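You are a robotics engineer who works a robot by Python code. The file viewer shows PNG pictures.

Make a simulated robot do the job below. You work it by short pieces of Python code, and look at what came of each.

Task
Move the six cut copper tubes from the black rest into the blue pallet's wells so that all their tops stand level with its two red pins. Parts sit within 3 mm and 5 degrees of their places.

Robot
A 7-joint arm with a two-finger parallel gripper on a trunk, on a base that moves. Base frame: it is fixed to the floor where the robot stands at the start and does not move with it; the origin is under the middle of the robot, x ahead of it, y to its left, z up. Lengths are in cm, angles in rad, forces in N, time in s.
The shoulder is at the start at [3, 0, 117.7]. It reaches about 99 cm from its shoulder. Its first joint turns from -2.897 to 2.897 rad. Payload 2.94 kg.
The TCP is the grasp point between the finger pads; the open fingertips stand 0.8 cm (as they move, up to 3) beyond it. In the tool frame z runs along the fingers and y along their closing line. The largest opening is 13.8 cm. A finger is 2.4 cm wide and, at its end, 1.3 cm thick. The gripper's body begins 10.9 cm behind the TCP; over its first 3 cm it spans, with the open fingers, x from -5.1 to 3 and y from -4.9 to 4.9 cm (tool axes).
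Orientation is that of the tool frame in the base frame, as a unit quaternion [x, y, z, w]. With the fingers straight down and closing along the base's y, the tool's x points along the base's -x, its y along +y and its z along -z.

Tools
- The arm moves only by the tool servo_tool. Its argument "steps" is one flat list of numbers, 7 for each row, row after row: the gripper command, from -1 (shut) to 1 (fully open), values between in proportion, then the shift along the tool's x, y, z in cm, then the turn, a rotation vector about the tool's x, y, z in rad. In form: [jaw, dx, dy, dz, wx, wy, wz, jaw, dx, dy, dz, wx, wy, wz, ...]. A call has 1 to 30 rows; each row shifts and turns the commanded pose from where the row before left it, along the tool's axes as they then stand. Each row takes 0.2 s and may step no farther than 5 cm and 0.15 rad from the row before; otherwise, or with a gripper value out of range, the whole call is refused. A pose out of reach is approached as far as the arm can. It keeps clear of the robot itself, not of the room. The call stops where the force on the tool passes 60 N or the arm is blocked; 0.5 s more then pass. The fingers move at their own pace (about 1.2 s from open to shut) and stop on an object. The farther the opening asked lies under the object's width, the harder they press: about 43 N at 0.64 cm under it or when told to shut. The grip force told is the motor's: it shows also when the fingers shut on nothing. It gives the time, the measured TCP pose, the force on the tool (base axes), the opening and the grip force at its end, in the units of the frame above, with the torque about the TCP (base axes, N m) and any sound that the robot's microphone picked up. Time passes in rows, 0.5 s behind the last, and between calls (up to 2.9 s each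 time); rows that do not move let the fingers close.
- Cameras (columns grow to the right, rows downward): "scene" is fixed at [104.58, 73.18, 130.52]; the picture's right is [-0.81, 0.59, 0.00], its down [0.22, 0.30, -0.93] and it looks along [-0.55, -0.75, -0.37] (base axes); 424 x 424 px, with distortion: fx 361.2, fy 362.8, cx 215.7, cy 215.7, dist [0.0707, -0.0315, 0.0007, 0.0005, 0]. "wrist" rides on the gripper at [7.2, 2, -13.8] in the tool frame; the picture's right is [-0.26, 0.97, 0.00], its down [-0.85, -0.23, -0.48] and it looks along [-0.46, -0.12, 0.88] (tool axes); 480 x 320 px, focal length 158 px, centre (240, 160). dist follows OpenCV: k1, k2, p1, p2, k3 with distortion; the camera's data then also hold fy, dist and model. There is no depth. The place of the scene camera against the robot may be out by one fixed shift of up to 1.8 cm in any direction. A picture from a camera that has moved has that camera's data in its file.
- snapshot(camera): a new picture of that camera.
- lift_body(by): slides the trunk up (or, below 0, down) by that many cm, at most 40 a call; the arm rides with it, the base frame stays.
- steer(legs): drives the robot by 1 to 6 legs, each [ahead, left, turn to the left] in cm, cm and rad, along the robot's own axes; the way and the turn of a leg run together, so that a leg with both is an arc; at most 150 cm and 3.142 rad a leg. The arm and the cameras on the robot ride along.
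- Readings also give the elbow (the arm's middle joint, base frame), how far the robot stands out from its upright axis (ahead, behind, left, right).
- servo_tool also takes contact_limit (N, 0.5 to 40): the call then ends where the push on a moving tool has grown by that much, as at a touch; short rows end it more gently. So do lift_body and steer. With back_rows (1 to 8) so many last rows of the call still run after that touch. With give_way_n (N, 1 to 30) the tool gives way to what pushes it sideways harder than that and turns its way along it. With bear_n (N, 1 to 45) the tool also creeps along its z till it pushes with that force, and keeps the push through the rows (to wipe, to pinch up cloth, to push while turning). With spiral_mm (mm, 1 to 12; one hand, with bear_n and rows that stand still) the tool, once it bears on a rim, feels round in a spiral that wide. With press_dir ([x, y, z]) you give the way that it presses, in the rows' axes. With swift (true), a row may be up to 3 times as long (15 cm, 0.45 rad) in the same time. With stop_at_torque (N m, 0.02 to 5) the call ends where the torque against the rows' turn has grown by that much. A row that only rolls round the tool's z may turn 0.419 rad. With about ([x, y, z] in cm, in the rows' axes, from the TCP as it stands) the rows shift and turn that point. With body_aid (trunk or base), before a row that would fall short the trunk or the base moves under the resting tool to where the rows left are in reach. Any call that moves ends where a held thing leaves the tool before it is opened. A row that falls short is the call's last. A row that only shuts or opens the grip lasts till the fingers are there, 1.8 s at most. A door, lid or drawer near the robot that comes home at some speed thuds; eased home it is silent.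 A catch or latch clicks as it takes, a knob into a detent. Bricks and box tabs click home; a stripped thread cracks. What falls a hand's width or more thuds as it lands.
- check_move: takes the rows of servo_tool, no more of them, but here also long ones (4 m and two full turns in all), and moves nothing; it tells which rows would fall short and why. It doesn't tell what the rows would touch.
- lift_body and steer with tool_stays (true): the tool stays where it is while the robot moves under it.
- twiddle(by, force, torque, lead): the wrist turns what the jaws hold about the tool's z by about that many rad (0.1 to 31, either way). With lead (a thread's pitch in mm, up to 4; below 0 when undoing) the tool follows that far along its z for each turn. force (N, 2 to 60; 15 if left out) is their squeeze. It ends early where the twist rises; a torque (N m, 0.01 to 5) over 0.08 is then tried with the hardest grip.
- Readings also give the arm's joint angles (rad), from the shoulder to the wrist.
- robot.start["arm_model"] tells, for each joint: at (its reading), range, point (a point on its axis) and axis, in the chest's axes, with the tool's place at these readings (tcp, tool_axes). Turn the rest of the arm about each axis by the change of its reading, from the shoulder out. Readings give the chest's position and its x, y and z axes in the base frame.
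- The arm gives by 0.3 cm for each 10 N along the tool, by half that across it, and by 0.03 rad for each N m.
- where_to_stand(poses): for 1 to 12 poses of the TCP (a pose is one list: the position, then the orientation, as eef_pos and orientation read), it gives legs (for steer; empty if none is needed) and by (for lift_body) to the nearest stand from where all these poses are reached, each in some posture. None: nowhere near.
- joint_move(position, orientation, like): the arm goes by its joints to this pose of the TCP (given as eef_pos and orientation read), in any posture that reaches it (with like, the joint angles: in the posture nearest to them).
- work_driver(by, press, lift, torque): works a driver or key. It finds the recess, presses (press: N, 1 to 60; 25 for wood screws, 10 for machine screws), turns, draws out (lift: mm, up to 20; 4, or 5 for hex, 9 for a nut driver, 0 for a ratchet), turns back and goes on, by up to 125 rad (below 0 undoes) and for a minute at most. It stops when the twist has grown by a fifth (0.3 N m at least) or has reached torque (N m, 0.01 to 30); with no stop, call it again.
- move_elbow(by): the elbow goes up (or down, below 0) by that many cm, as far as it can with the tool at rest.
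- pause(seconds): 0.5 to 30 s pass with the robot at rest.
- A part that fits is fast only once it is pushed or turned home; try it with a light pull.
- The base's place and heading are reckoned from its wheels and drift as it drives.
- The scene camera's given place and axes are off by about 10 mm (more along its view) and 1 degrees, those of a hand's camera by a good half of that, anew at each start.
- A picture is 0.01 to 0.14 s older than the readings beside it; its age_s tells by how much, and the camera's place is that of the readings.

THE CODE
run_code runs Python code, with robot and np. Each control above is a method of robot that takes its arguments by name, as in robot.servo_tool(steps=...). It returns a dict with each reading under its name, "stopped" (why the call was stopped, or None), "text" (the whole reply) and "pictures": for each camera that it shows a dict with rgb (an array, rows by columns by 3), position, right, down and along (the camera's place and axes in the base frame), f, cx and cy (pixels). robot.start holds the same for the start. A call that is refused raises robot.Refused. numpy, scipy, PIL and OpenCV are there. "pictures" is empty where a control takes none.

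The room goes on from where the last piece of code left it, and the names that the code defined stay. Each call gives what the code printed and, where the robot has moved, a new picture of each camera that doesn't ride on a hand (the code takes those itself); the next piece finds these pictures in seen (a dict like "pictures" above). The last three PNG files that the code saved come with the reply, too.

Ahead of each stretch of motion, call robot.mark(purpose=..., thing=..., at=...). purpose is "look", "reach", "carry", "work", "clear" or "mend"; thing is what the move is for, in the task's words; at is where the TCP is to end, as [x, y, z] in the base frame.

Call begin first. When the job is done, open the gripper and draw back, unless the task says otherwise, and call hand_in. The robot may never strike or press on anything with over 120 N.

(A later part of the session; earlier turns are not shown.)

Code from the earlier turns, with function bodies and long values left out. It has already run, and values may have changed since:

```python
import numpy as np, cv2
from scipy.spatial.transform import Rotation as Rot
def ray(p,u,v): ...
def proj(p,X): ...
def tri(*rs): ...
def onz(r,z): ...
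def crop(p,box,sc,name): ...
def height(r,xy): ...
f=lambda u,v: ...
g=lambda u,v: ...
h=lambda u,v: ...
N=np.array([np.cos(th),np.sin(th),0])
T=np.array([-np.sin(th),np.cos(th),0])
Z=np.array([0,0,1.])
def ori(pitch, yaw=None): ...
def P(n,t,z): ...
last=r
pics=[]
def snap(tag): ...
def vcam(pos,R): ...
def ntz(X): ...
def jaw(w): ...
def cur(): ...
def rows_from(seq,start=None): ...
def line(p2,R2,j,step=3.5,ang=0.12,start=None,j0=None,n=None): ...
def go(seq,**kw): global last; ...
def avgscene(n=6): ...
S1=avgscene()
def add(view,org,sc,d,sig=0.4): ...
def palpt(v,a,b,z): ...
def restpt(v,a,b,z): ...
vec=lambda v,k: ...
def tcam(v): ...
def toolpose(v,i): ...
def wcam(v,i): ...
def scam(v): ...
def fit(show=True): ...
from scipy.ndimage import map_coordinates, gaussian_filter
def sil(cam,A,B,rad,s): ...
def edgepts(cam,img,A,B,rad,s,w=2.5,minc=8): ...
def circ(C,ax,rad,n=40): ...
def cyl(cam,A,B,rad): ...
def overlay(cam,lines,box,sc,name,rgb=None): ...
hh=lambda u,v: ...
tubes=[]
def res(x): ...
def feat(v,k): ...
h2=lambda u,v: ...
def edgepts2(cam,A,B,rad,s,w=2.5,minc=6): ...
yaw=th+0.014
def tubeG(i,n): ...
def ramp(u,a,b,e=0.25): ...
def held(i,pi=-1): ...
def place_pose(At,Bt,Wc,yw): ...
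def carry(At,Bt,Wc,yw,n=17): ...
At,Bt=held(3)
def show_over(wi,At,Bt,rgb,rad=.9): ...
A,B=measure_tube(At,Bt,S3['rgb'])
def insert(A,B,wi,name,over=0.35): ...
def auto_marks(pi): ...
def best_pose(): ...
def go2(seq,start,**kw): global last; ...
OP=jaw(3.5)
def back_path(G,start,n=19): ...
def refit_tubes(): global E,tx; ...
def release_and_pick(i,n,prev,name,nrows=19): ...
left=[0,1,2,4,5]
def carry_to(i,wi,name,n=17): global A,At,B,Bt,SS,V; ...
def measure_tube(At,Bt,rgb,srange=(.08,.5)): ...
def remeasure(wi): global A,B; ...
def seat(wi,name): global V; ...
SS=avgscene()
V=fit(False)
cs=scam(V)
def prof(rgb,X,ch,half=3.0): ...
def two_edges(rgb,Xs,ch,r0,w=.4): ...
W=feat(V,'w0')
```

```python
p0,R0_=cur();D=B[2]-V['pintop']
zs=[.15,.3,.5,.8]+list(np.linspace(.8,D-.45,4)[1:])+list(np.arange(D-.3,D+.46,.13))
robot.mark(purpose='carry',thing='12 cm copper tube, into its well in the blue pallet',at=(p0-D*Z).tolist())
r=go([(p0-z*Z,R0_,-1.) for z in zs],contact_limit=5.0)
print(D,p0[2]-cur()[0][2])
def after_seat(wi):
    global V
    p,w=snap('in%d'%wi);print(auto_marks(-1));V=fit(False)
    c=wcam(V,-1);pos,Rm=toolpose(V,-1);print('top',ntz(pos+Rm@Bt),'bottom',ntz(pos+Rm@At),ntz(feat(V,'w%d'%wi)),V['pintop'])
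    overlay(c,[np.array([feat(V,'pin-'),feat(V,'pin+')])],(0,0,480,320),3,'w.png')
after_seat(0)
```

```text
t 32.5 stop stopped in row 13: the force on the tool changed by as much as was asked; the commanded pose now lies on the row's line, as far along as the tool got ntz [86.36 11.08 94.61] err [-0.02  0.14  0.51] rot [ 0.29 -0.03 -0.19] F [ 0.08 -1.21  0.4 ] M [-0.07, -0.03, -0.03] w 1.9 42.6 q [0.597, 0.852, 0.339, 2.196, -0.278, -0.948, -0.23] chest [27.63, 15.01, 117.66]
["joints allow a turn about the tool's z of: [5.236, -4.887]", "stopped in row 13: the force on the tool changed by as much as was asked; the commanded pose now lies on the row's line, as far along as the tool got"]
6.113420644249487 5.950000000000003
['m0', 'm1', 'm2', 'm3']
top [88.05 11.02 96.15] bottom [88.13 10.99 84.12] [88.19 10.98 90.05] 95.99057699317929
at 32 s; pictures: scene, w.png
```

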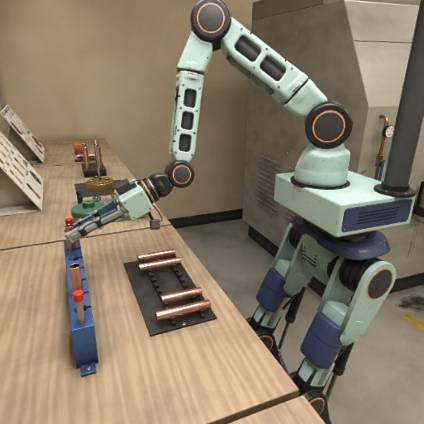

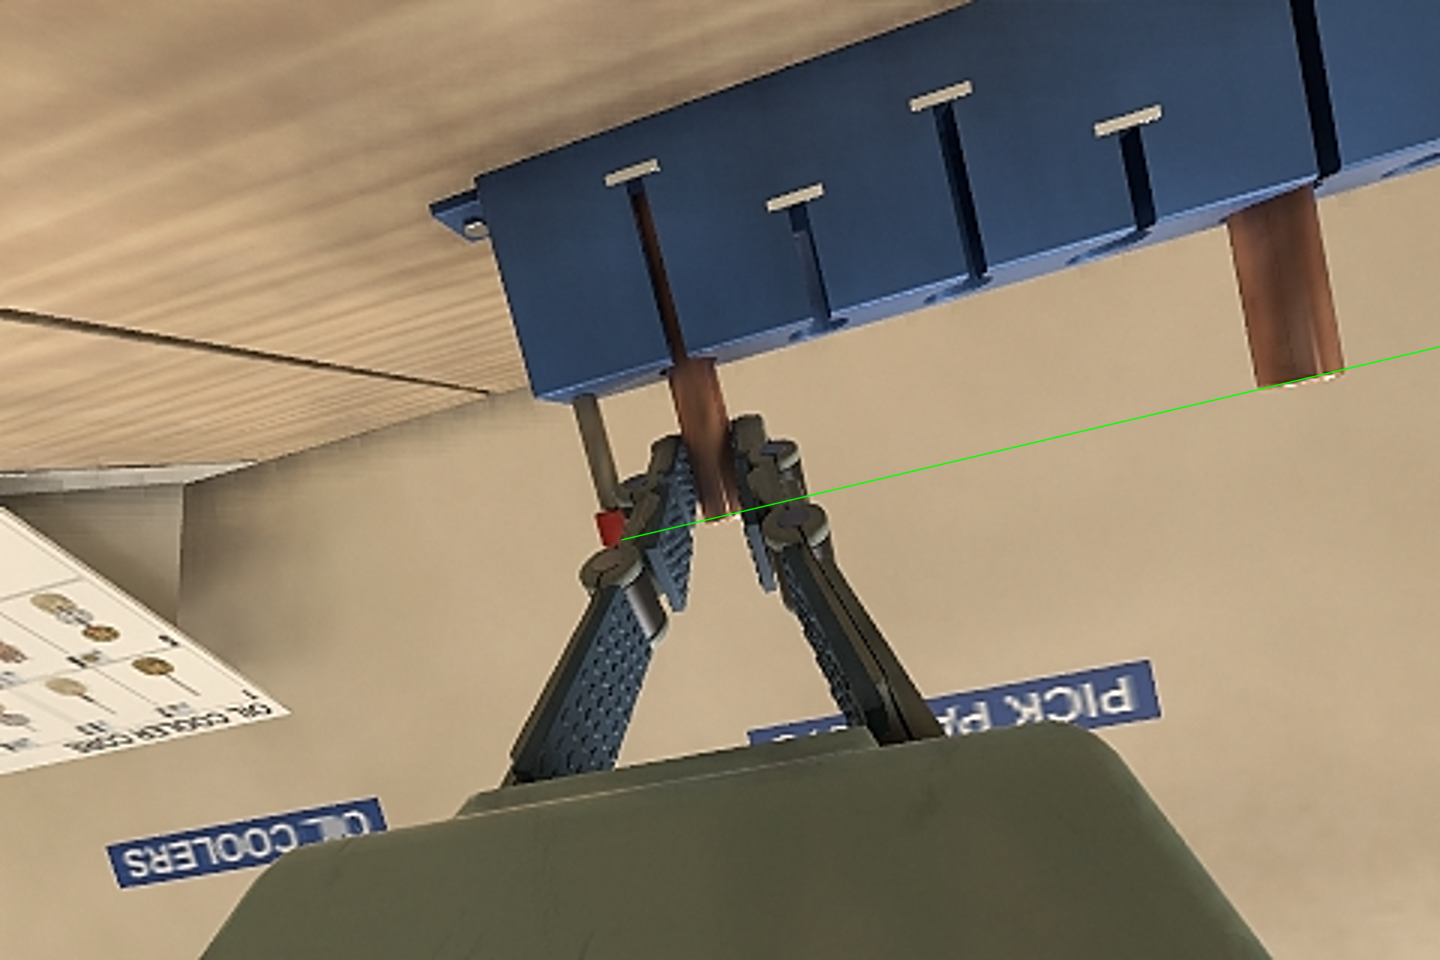

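```python
def release_and_pick(i,n,prev,name,nrows=19):
    st=best_pose();o1=jaw(2.9)
    robot.mark(purpose='clear',thing=prev,at=st[0].tolist())
    r=go2([(st[0],st[1],o1)],st)
    if r['stopped'] or r['gripper_width']<2.6: return False
    seq=back_path(tubeG(i,n)+.08*Z,st,nrows)
    seq=[(a,b,o1 if k<4 else OP) for k,(a,b,c) in enumerate(seq)]
    robot.mark(purpose='reach',thing=name,at=seq[-1][0].tolist())
    r=go2(seq,st)
    p0,R0_=cur();e=ntz(p0-seq[-1][0])
    if r['stopped'] or np.linalg.norm(r['force'])>3.5 or abs(e[1])>.35 or abs(e[2])>.45 or abs(e[0])>.5:
        print('not gripping yet');ok=False
    else:
        r=go([(p0,R0_,-1.0)]);ok=True
    snap('grip%d'%i);c=wcam(V,-1)
    overlay(c,sum([cyl(c,*tubes[k],.92) for k in left],[])+[np.array([feat(V,k) for k in ('pl--','pl-+','pl++','pl+-','pl--')])],(85,20,370,220),5,'w.png')
    return ok
refit_tubes()
left=[0,1,4,5]
ok=release_and_pick(0,69.9,'12 cm copper tube, in its well','9.7 cm copper tube on the black rest')
```

```text
[84.483, 0.981, 0.013, 10.734, 15.668, 20.663, 25.687, 30.671, 35.654] 0.10200797508492074
t 33.0 stop None ntz [86.5  11.07 94.59] err [ 0.09  0.08 -0.15] rot [0.12 0.01 0.22] F [-0.05 -0.22 -0.7 ] M [0.0, 0.01, 0.02] w 2.92 0.1 q [0.593, 0.852, 0.339, 2.196, -0.274, -0.948, -0.232] chest [27.63, 15.02, 117.66]
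['mean force: [-0.12, -0.57, -0.16]', "joints allow a turn about the tool's z of: [5.236, -4.887]"]
t 37.2 stop None ntz [70.86 10.96 86.31] err [ 0.12  0.19 -0.07] rot [-0.45 -0.2  -0.19] F [ 0.28 -0.34  0.4 ] M [-0.02, 0.02, -0.01] w 3.55 0.1 q [0.377, 0.988, 0.293, 1.48, -0.332, 1.162, 0.035] chest [27.64, 15.01, 117.66]
["joints allow a turn about the tool's z of: [3.84, -3.491]"]
t 38.0 stop None ntz [70.85 10.88 86.04] err [-0.01 -0.07 -0.27] rot [0. 0. 0.] F [ 0.11 -0.9  -0.3 ] M [-0.06, 0.01, 0.03] w 1.91 42.8 q [0.377, 0.988, 0.291, 1.48, -0.333, 1.162, 0.035] chest [27.63, 15.0, 117.66]
['mean force: [0.08, -0.19, 0.23]', "joints allow a turn about the tool's z of: [3.84, -3.491]"]
at 38 s; pictures: scene, w.png
```

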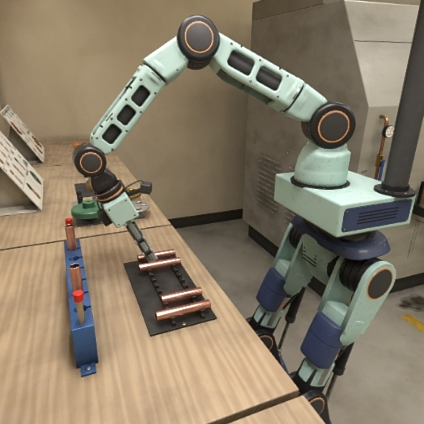

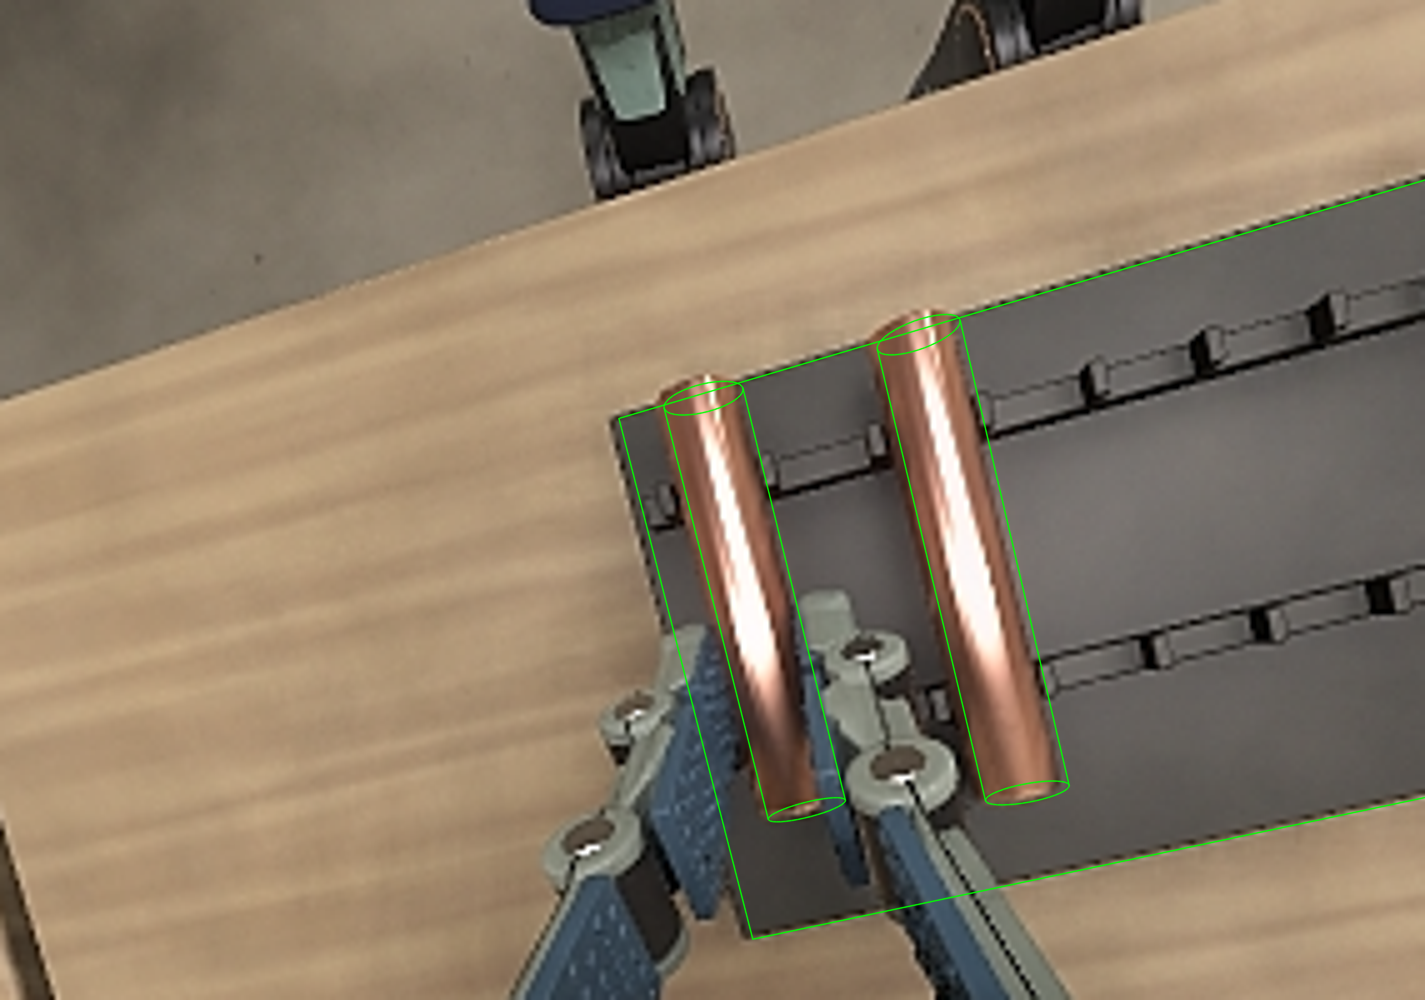

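```python
add(len(pics)-1,(85,20),5,{'pl--':(609,417),'pl+-':(749,940)},0.35);V=fit(False)
def auto_wells(pi,wells):
    pi=pi%len(pics);c=wcam(V,pi);im=c['rgb'].astype(float);found={}
    bl=gaussian_filter(im[...,2],.5);bad=cv2.dilate((im[...,0]>im[...,2]).astype(np.uint8),np.ones((5,5),np.uint8))
    for i in wells:
        W=feat(V,'w%d'%i);q0=proj(c,W)[0];q=proj(c,circ(W,Z,1.12,61))[:-1]
        if q.min()<5 or q[:,0].max()>474: continue
        tg=np.roll(q,-1,0)-np.roll(q,1,0);nn=np.stack([tg[:,1],-tg[:,0]],1);nn/=np.linalg.norm(nn,axis=1)[:,None]
        if np.sum(nn*(q-q0))<0: nn=-nn
        k=bad[q[:,1].astype(int),q[:,0].astype(int)]==0;q=q[k];nn=nn[k]
        if k.sum()<30: continue
        best=(-1e9,)
        for dx in np.arange(-3,3.01,.15):
            for dy in np.arange(-3,3.01,.15):
                a=q+[dx,dy]-.5+.8*nn;b=q+[dx,dy]-.5-.8*nn
                d=map_coordinates(bl,a.T[::-1],order=1)-map_coordinates(bl,b.T[::-1],order=1)
                s=np.mean(np.sign(d)*np.sqrt(abs(d)))
                if s>best[0]: best=(s,dx,dy)
        if best[0]>2 and max(abs(best[1]),abs(best[2]))<2.9: found['w%d'%i]=q0+best[1:]
    add(pi,(0,0),1,found,0.25);return list(found)
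def carry_to(i,wi,name,n=17):
    global At,Bt,A,B,V,SS
    At,Bt=held(i);st=best_pose();keep=last
    globals()['last']=dict(last,eef_pos=st[0],orientation=st[1].as_quat())
    seq=carry(At,Bt,feat(V,'w%d'%wi)+1.2*Z,yaw,n)
    globals()['last']=keep
    ck=robot.check_move(steps=rows_from(seq,st))['text']
    if 'every row is in reach' not in ck: print(ck);return
    robot.mark(purpose='carry',thing=name,at=seq[-1][0].tolist())
    r=go2(seq,st)
    p,w=snap('over%d'%wi);SS=avgscene()
    print(auto_marks(-1),auto_wells(-1,empty));V=fit(False)
    print('len',np.linalg.norm(At-Bt),'need',V['pintop']-V['m%d'%wi]-.15)
    remeasure(wi)
empty=[1,2,3,5]
carry_to(0,1,'9.7 cm copper tube, to its well in the blue pallet')
```

```text
t 41.8 stop None ntz [86.42 16.16 98.35] err [ 0.07  0.24 -0.1 ] rot [0.01 0.18 0.02] F [-0.21  0.46 -1.3 ] M [-0.03, -0.02, -0.01] w 1.91 42.6 q [0.14, 0.684, -0.002, 2.258, -0.169, -0.934, 0.038] chest [27.64, 15.02, 117.7]
["joints allow a turn about the tool's z of: [5.061, -4.887]"]
['m0', 'm1', 'm2', 'm3'] ['w1', 'w2', 'w3', 'w5']
len 9.667779088369862 need 9.673501308877325
tube fit [0.03 0.05 0.01 0.01 0.92 0.97] 40 24 0.22
[88.21 16.18 91.26] [ 88.23  16.17 100.93] [88.13 15.96 90.07]
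origins (154, 54) (28, 164)
at 42 s; pictures: scene, w2.png, s.png
```

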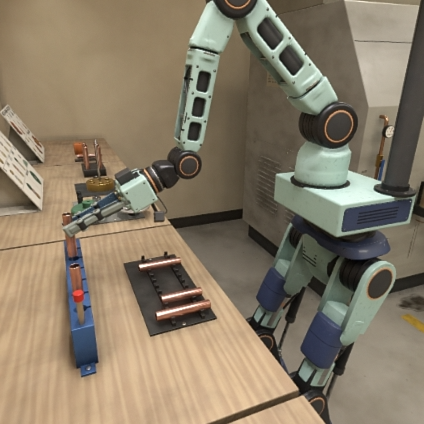

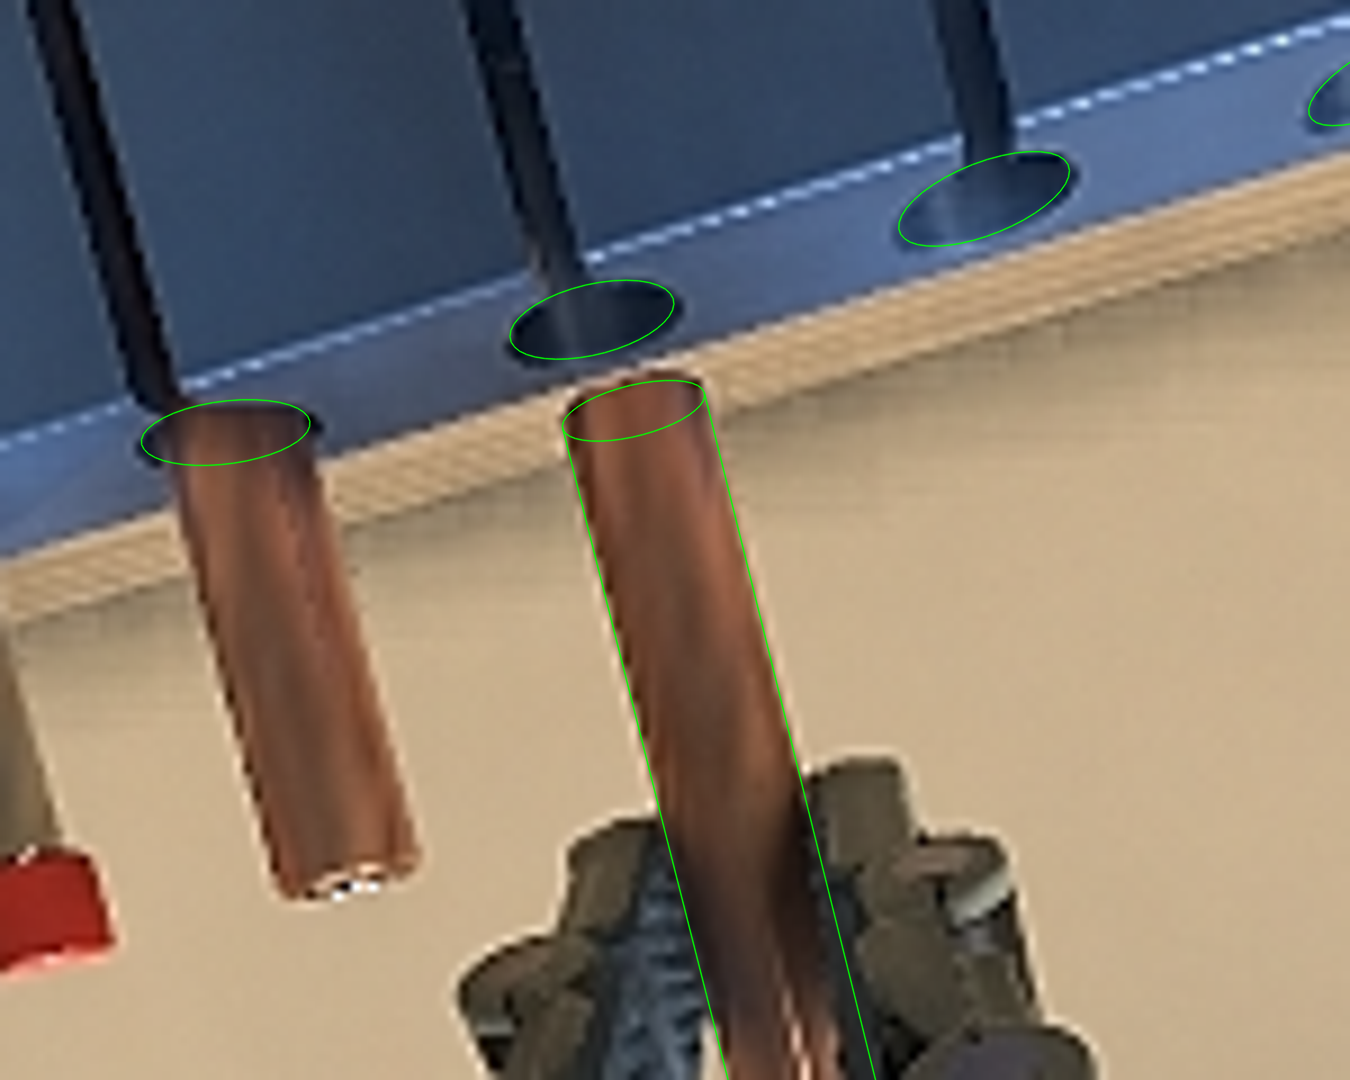

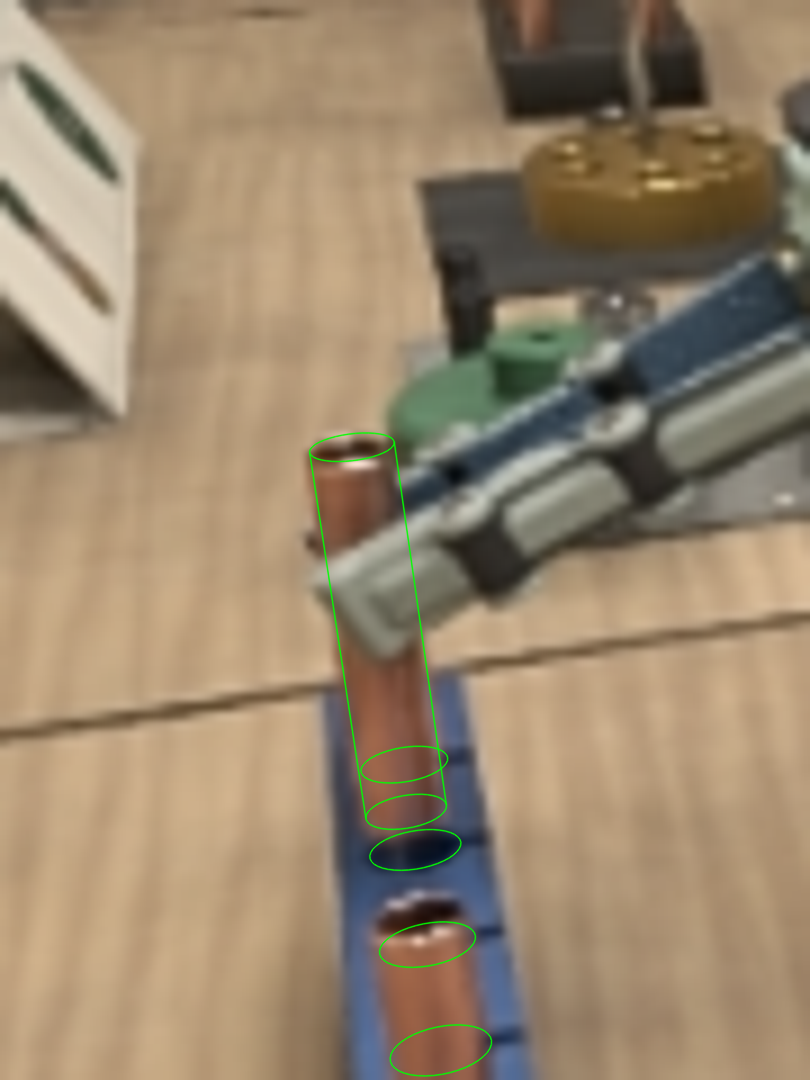

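```python
def insert(A,B,wi,name,over=0.45):
    W=feat(V,'w%d'%wi)+.03*N;p0,R0_=cur()
    d=(B-A)/np.linalg.norm(B-A);rv=np.cross(d,Z)*.7
    if np.linalg.norm(rv)<0.007: rv=rv*0
    Rc=Rot.from_rotvec(rv);pos,Rm=toolpose(V,-1)
    sh=(W-(pos+Rc.apply(A-pos)))*[1,1,0]
    D=B[2]-V['pintop'];R1=Rc*R0_
    zs=[.25,.55,.9,1.25]+list(np.linspace(1.25,D-.4,3)[1:])+list(np.arange(D-.2,D+over+.01,.13))
    seq=[(p0+sh-z*Z,R1,-1.) for z in zs]
    print('shift',ntz(sh),'tilt',np.degrees(rv),'D',D)
    robot.mark(purpose='carry',thing=name,at=(p0+sh-D*Z).tolist())
    r=go(seq,contact_limit=5.0)
    print('went down',p0[2]-cur()[0][2])
    return r
r=insert(A,B,1,'9.7 cm copper tube, into its well in the blue pallet');after_seat(1)
```

```text
shift [-0.05 -0.22  0.  ] tilt [-0. -0.  0.] D 4.911741578452336
t 45.5 stop stopped in row 11: the force on the tool changed by as much as was asked; the commanded pose now lies on the row's line, as far along as the tool got ntz [86.47 15.99 93.73] err [0.1  0.05 0.74] rot [ 0.1  -0.07 -0.05] F [1.12 0.05 0.7 ] M [0.05, -0.09, 0.0] w 1.91 43.1 q [0.145, 0.827, -0.005, 2.22, -0.166, -1.04, 0.021] chest [27.63, 15.02, 117.7]
["joints allow a turn about the tool's z of: [5.061, -4.887]", "stopped in row 11: the force on the tool changed by as much as was asked; the commanded pose now lies on the row's line, as far along as the tool got"]
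went down 4.61999999999999
['m0', 'm1', 'm2', 'm3', 'm4']
top [88.01 15.95 96.15] bottom [88.01 15.92 86.48] [88.12 15.98 90.05] 95.99390834491308
at 45 s; pictures: scene, w.png
```

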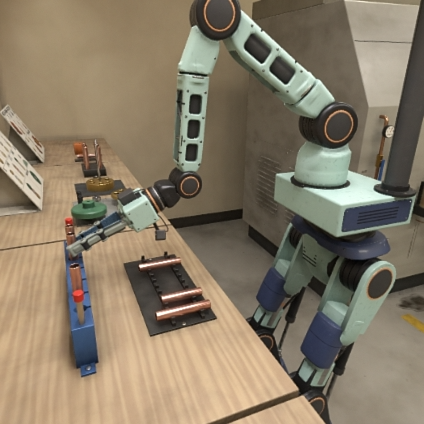

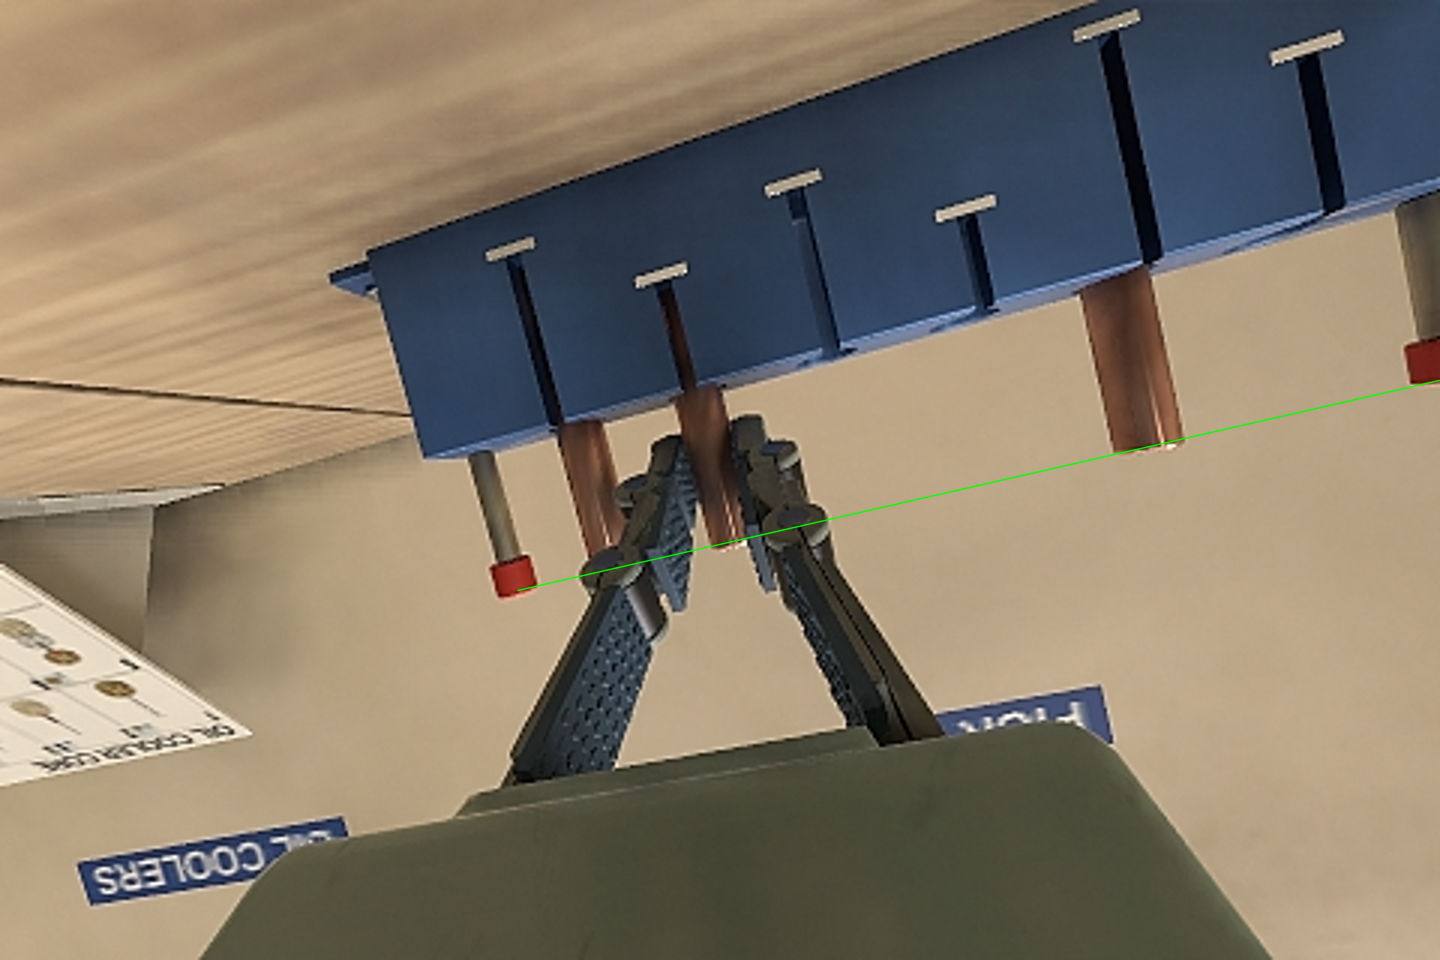

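```python
left=[1,4,5];empty=[2,3,5]
ok=release_and_pick(1,70.0,'9.7 cm copper tube, in its well','10.5 cm copper tube on the black rest')
```

```text
t 46.0 stop None ntz [86.45 15.99 93.71] err [0.21 0.06 0.03] rot [-0.01  0.09  0.12] F [-0.02  0.1   0.2 ] M [0.02, 0.02, 0.0] w 2.86 0.1 q [0.145, 0.827, -0.005, 2.22, -0.166, -1.04, 0.021] chest [27.63, 15.02, 117.7]
['mean force: [-0.04, -0.35, 0.08]', "joints allow a turn about the tool's z of: [5.061, -4.887]"]
t 50.1 stop None ntz [71.02 15.85 86.11] err [ 0.18  0.15 -0.27] rot [-0.24 -0.12 -0.03] F [ 0.23 -0.97 -0.1 ] M [-0.03, 0.01, -0.01] w 3.54 0.1 q [0.302, 0.983, 0.312, 1.501, -0.316, 1.154, 0.122] chest [27.64, 15.02, 117.7]
["joints allow a turn about the tool's z of: [3.84, -3.665]"]
t 50.9 stop None ntz [71.02 15.84 86.11] err [-0.01 -0.01  0.  ] rot [0.12 0.1  0.03] F [ 0.39  0.09 -0.8 ] M [-0.05, -0.02, -0.05] w 2.78 42.8 q [0.302, 0.983, 0.312, 1.501, -0.316, 1.154, 0.122] chest [27.63, 15.02, 117.7]
['mean force: [-0.2, 0.18, 0.1]', "joints allow a turn about the tool's z of: [3.84, -3.665]"]
at 51 s; pictures: scene, w.png
```

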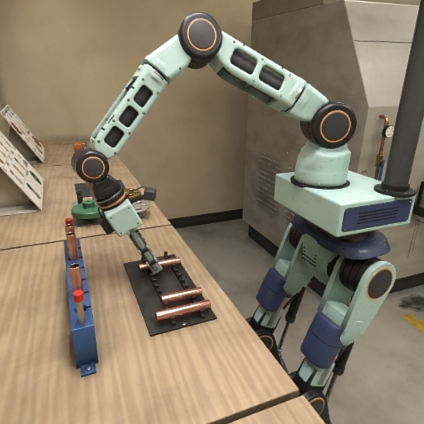

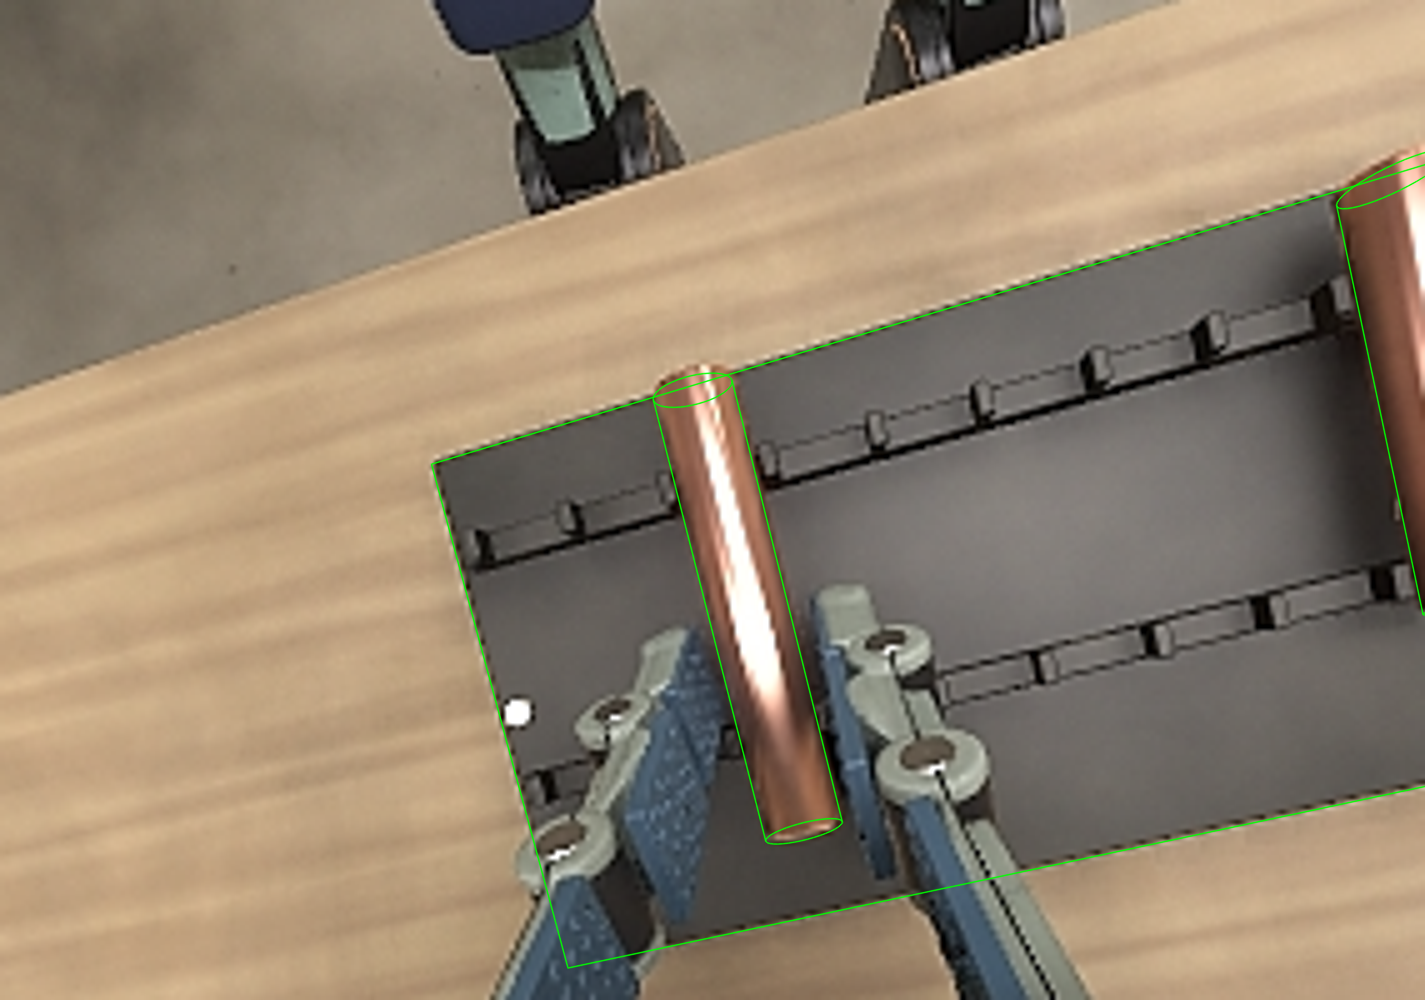

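```python
p0,R0_=cur();p1=p0-.27*N+.2*Z
robot.mark(purpose='mend',thing='10.5 cm copper tube on the black rest',at=p1.tolist())
r=go([(p0,R0_,jaw(3.4)),(p1,R0_,jaw(3.4)),(p1,R0_,jaw(3.4)),(p1,R0_,-1.)])
snap('grip1b');c=wcam(V,-1)
overlay(c,sum([cyl(c,*tubes[k],.92) for k in left],[])+[np.array([feat(V,k) for k in ('pl--','pl-+','pl++','pl+-','pl--')])],(85,20,370,220),5,'w.png')
```

```text
t 52.6 stop None ntz [70.66 15.76 86.32] err [-0.09 -0.08  0.01] rot [-0.12 -0.1  -0.03] F [ 1.02  0.03 -0.5 ] M [-0.01, 0.01, -0.01] w 1.92 42.2 q [0.305, 0.972, 0.312, 1.517, -0.316, 1.147, 0.122] chest [27.63, 15.02, 117.7]
['mean force: [0.09, 0.08, 0.07]', "joints allow a turn about the tool's z of: [3.84, -3.665]"]
at 53 s; pictures: scene, w.png
```

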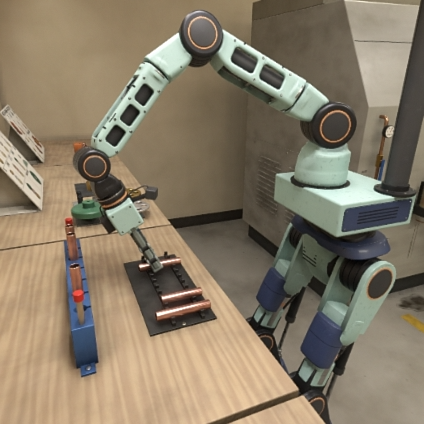

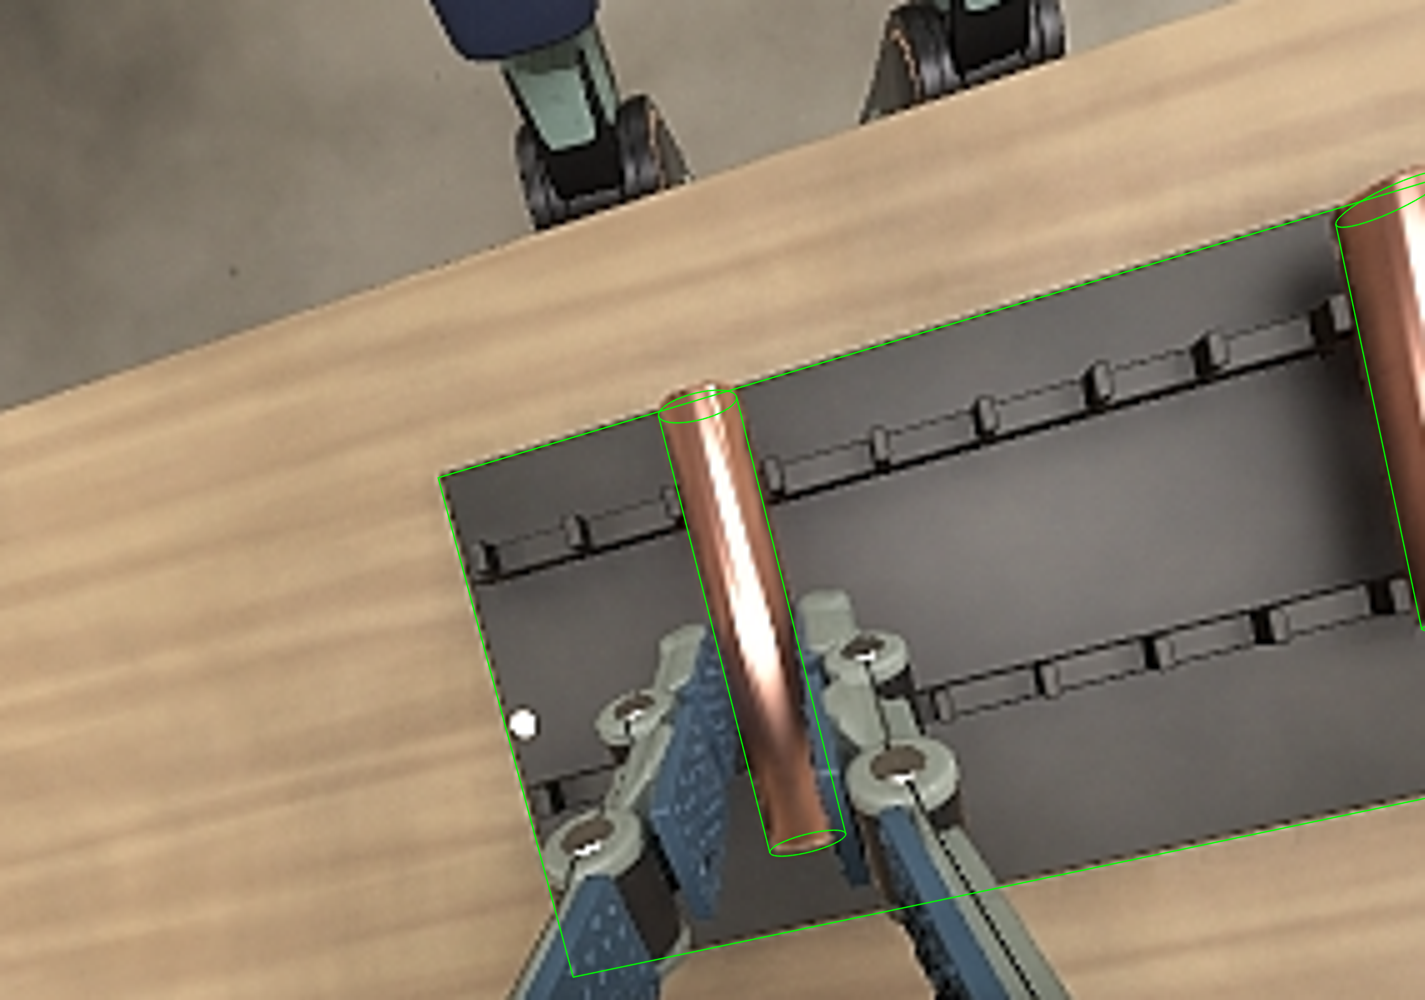

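```python
add(len(pics)-1,(85,20),5,{'pl--':(438,474),'scr-':(524,724)},0.35);V=fit(False)
carry_to(1,5,'10.5 cm copper tube, to its well in the blue pallet',n=18)
pos,Rm=toolpose(V,-1);print('finger corner at seat',(pos+Rm@[1.2,0,3.1])[2]-(B[2]-96.05))
```

```text
t 56.8 stop None ntz [85.83 35.75 98.43] err [-0.01 -0.15  0.04] rot [ 0.05  0.18 -0.14] F [-0.06  0.7   0.  ] M [-0.01, 0.0, 0.05] w 1.92 42.7 q [-1.285, 1.14, -1.042, 2.194, 0.012, -0.686, 1.047] chest [27.64, 14.92, 117.75]
["joints allow a turn about the tool's z of: [4.887, -5.411]"]
['m1', 'm2', 'm3', 'm4', 'm5'] ['w2', 'w3', 'w5']
len 10.411335047473733 need 10.507822109467787
tube fit [0.14 0.02 0.09 0.01 0.92 0.88] 40 24 0.24
[87.91 35.85 91.33] [ 87.88  35.88 101.74] [87.87 35.96 90.06]
origins (154, 56) (34, 212)
finger corner at seat 90.36685423449612
at 57 s; pictures: scene, w2.png, s.png
```

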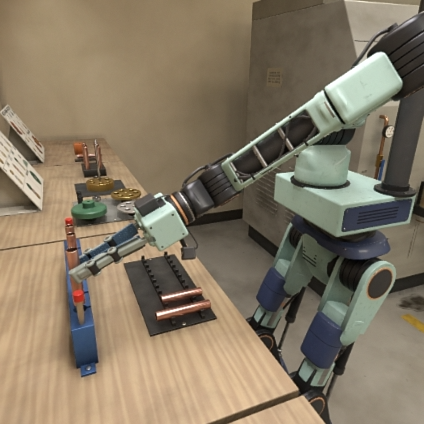

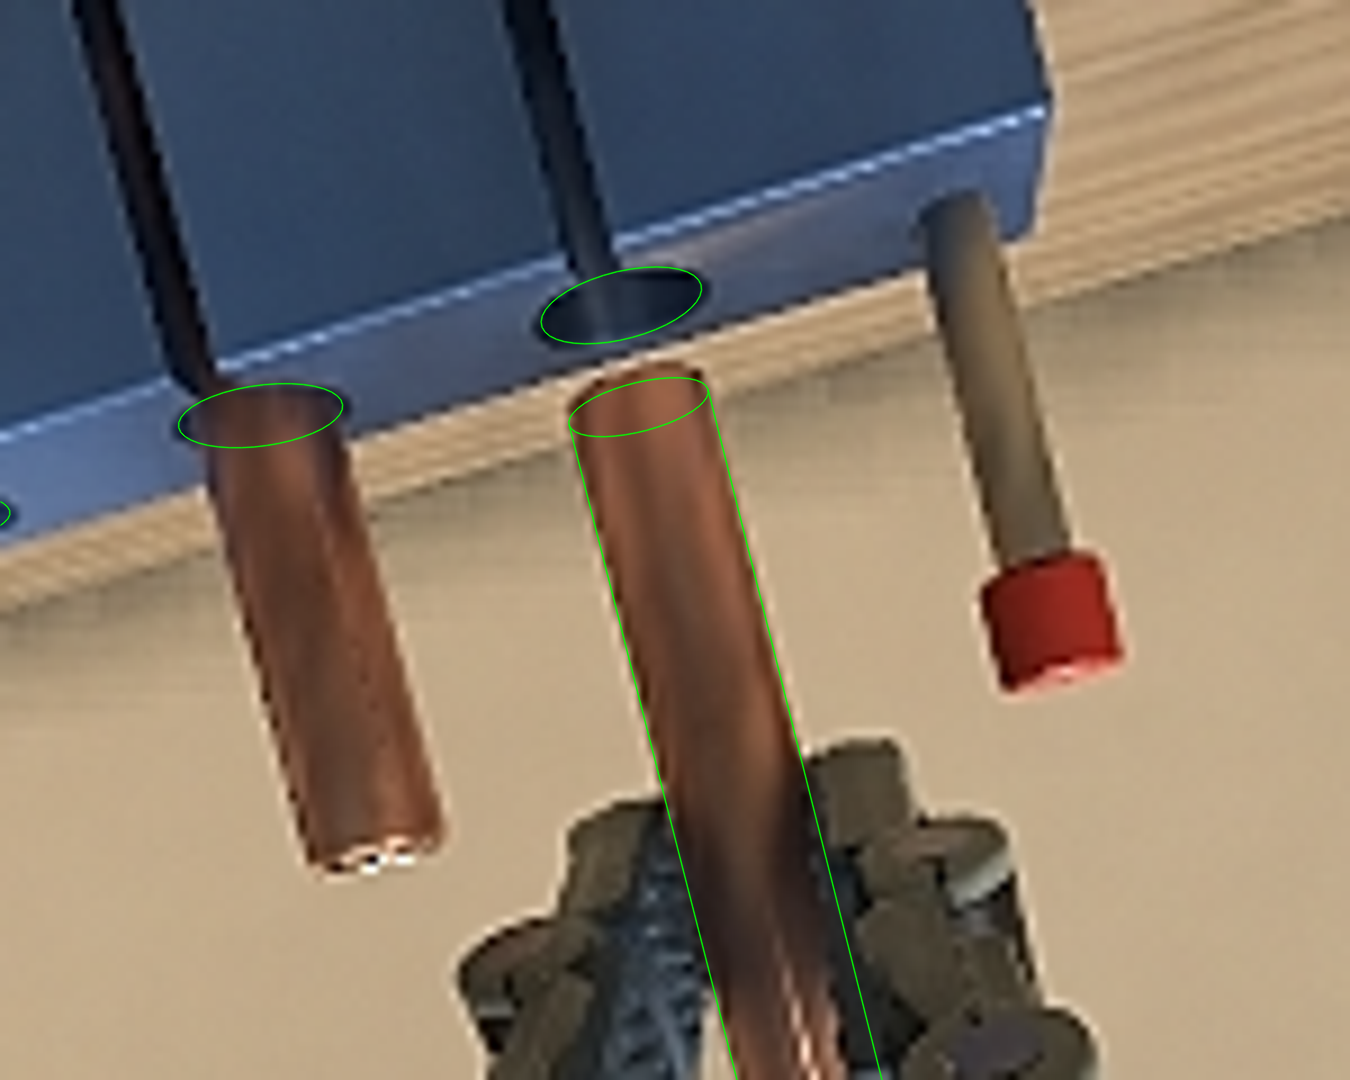

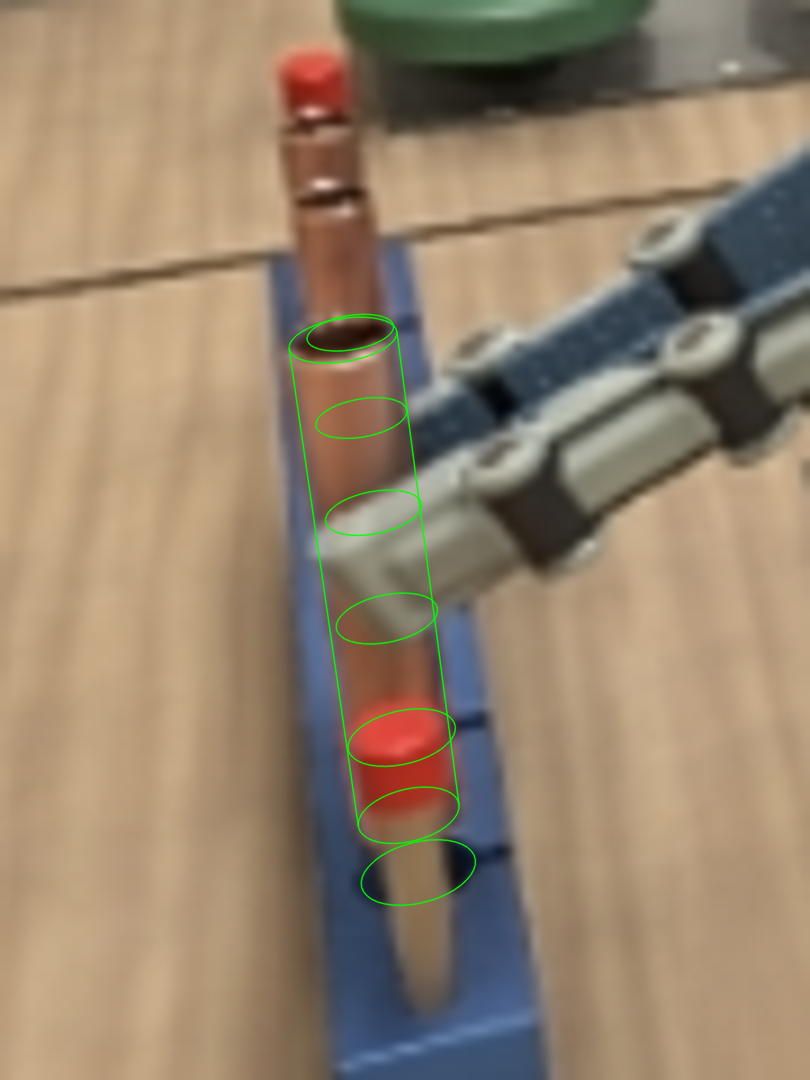

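```python
A=A-.04*N;B=B-.02*N
r=insert(A,B,5,'10.5 cm copper tube, into its well in the blue pallet',over=.3);after_seat(5)
```

```text
shift [0.03 0.11 0.  ] tilt [ 0. -0.  0.] D 5.735401462151344
t 60.6 stop stopped in row 10: the force on the tool changed by as much as was asked; the commanded pose now lies on the row's line, as far along as the tool got ntz [85.84 35.88 92.63] err [-0.02  0.02  0.13] rot [-0.   -0.16  0.02] F [-1.05 -0.34  0.3 ] M [0.0, 0.03, -0.05] w 1.92 42.6 q [-1.258, 1.292, -0.965, 2.14, 0.133, -0.73, 1.061] chest [27.63, 14.93, 117.86]
["joints allow a turn about the tool's z of: [4.712, -5.236]", "stopped in row 10: the force on the tool changed by as much as was asked; the commanded pose now lies on the row's line, as far along as the tool got"]
went down 5.800000000000011
['m0', 'm1', 'm2', 'm3', 'm4', 'm5']
top [87.9  35.98 96.1 ] bottom [87.86 35.93 85.69] [87.88 35.96 90.06] 96.00866946670163
at 61 s; pictures: scene, w.png
```

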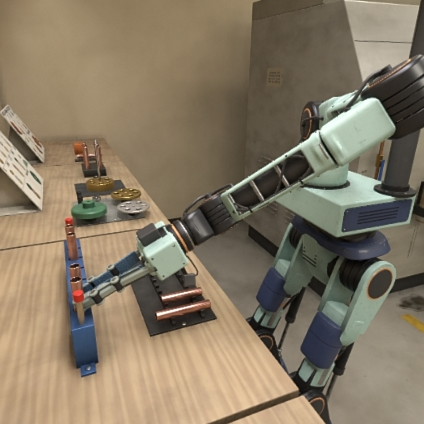

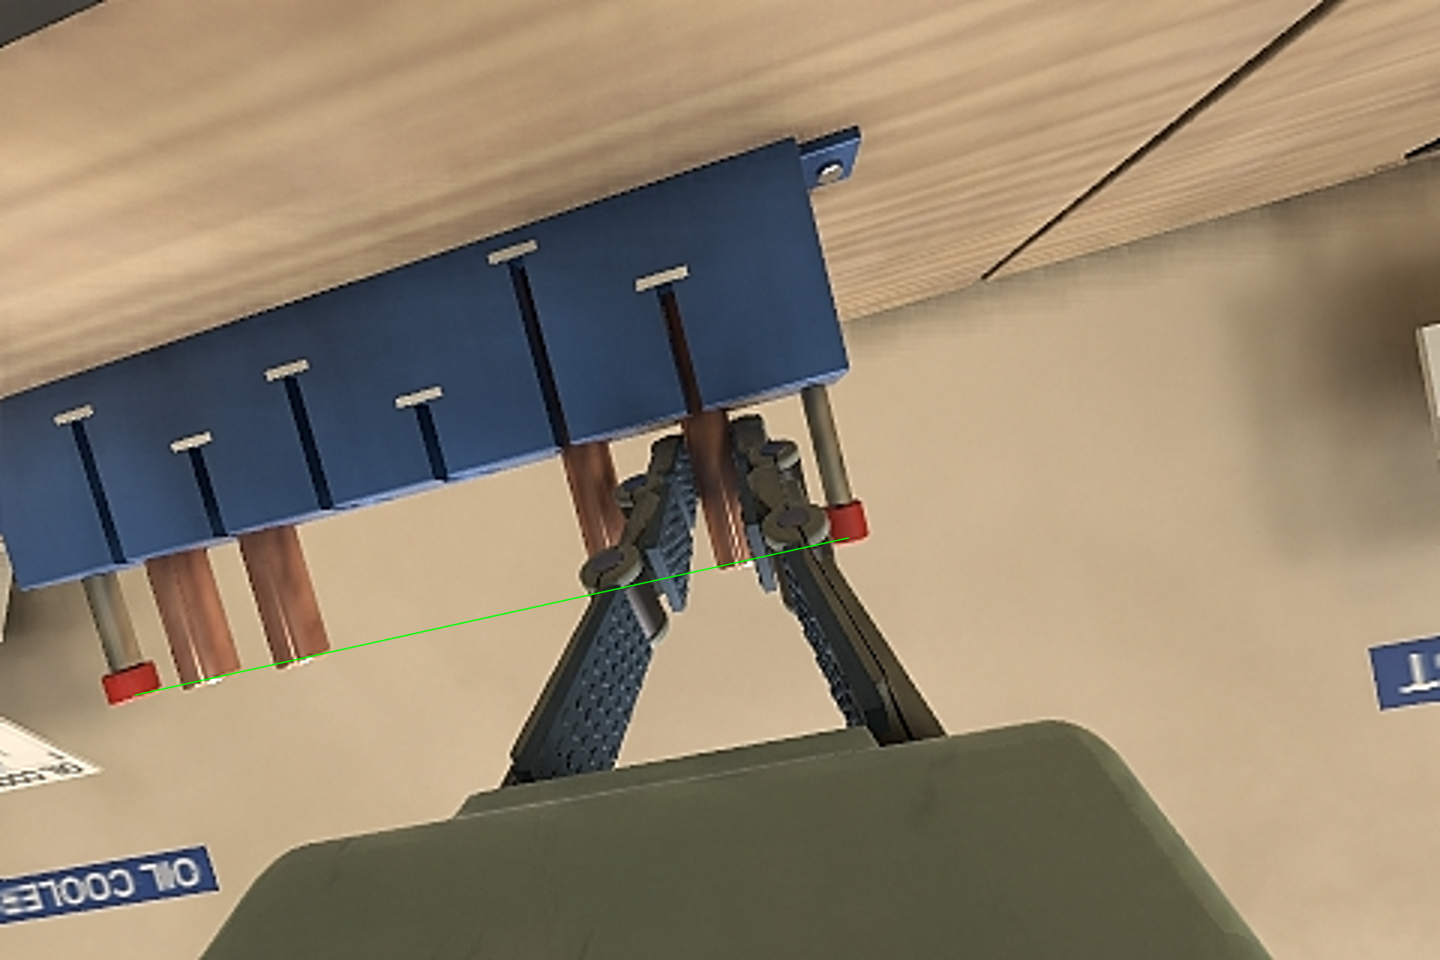

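```python
left=[4,5];empty=[2,3]
st=best_pose();ck=robot.check_move(steps=rows_from(back_path(tubeG(5,73.6)+.08*Z,st),st))['text'];print(ck,last['elbow'])
if 'every row is in reach' in ck:
    ok=release_and_pick(5,73.6,'10.5 cm copper tube, in its well','11.3 cm copper tube on the black rest')
```

```text
every row is in reach [51.08, 43.12, 125.92]
t 61.2 stop None ntz [85.84 35.9  92.64] err [-0.04 -0.03 -0.18] rot [-0.09 -0.15  0.1 ] F [ 0.   0.  -0.1] M [-0.01, 0.06, 0.01] w 2.94 0.0 q [-1.258, 1.292, -0.965, 2.14, 0.133, -0.731, 1.061] chest [27.64, 14.94, 117.87]
['mean force: [-0.4, -0.07, -0.07]', "joints allow a turn about the tool's z of: [4.712, -5.236]"]
t 65.5 stop None ntz [74.53 35.86 86.28] err [ 0.09  0.13 -0.1 ] rot [-0.5  -0.21  0.03] F [-0.16 -1.06 -0.1 ] M [-0.01, 0.01, 0.03] w 3.54 0.1 q [-0.01, 1.117, 0.412, 1.239, -0.258, 1.269, 0.405] chest [27.54, 14.91, 117.72]
["joints allow a turn about the tool's z of: [3.142, -3.84]"]
t 66.3 stop None ntz [74.53 35.83 86.29] err [-0.   -0.03  0.01] rot [ 0.14 -0.01 -0.09] F [ 0.28 -0.34 -0.5 ] M [0.01, -0.01, 0.02] w 1.88 43.0 q [-0.01, 1.115, 0.412, 1.241, -0.26, 1.267, 0.405] chest [27.54, 14.91, 117.72]
['mean force: [-0.14, -0.29, -0.01]', "joints allow a turn about the tool's z of: [3.142, -3.84]"]
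at 66 s; pictures: scene, w.png
```

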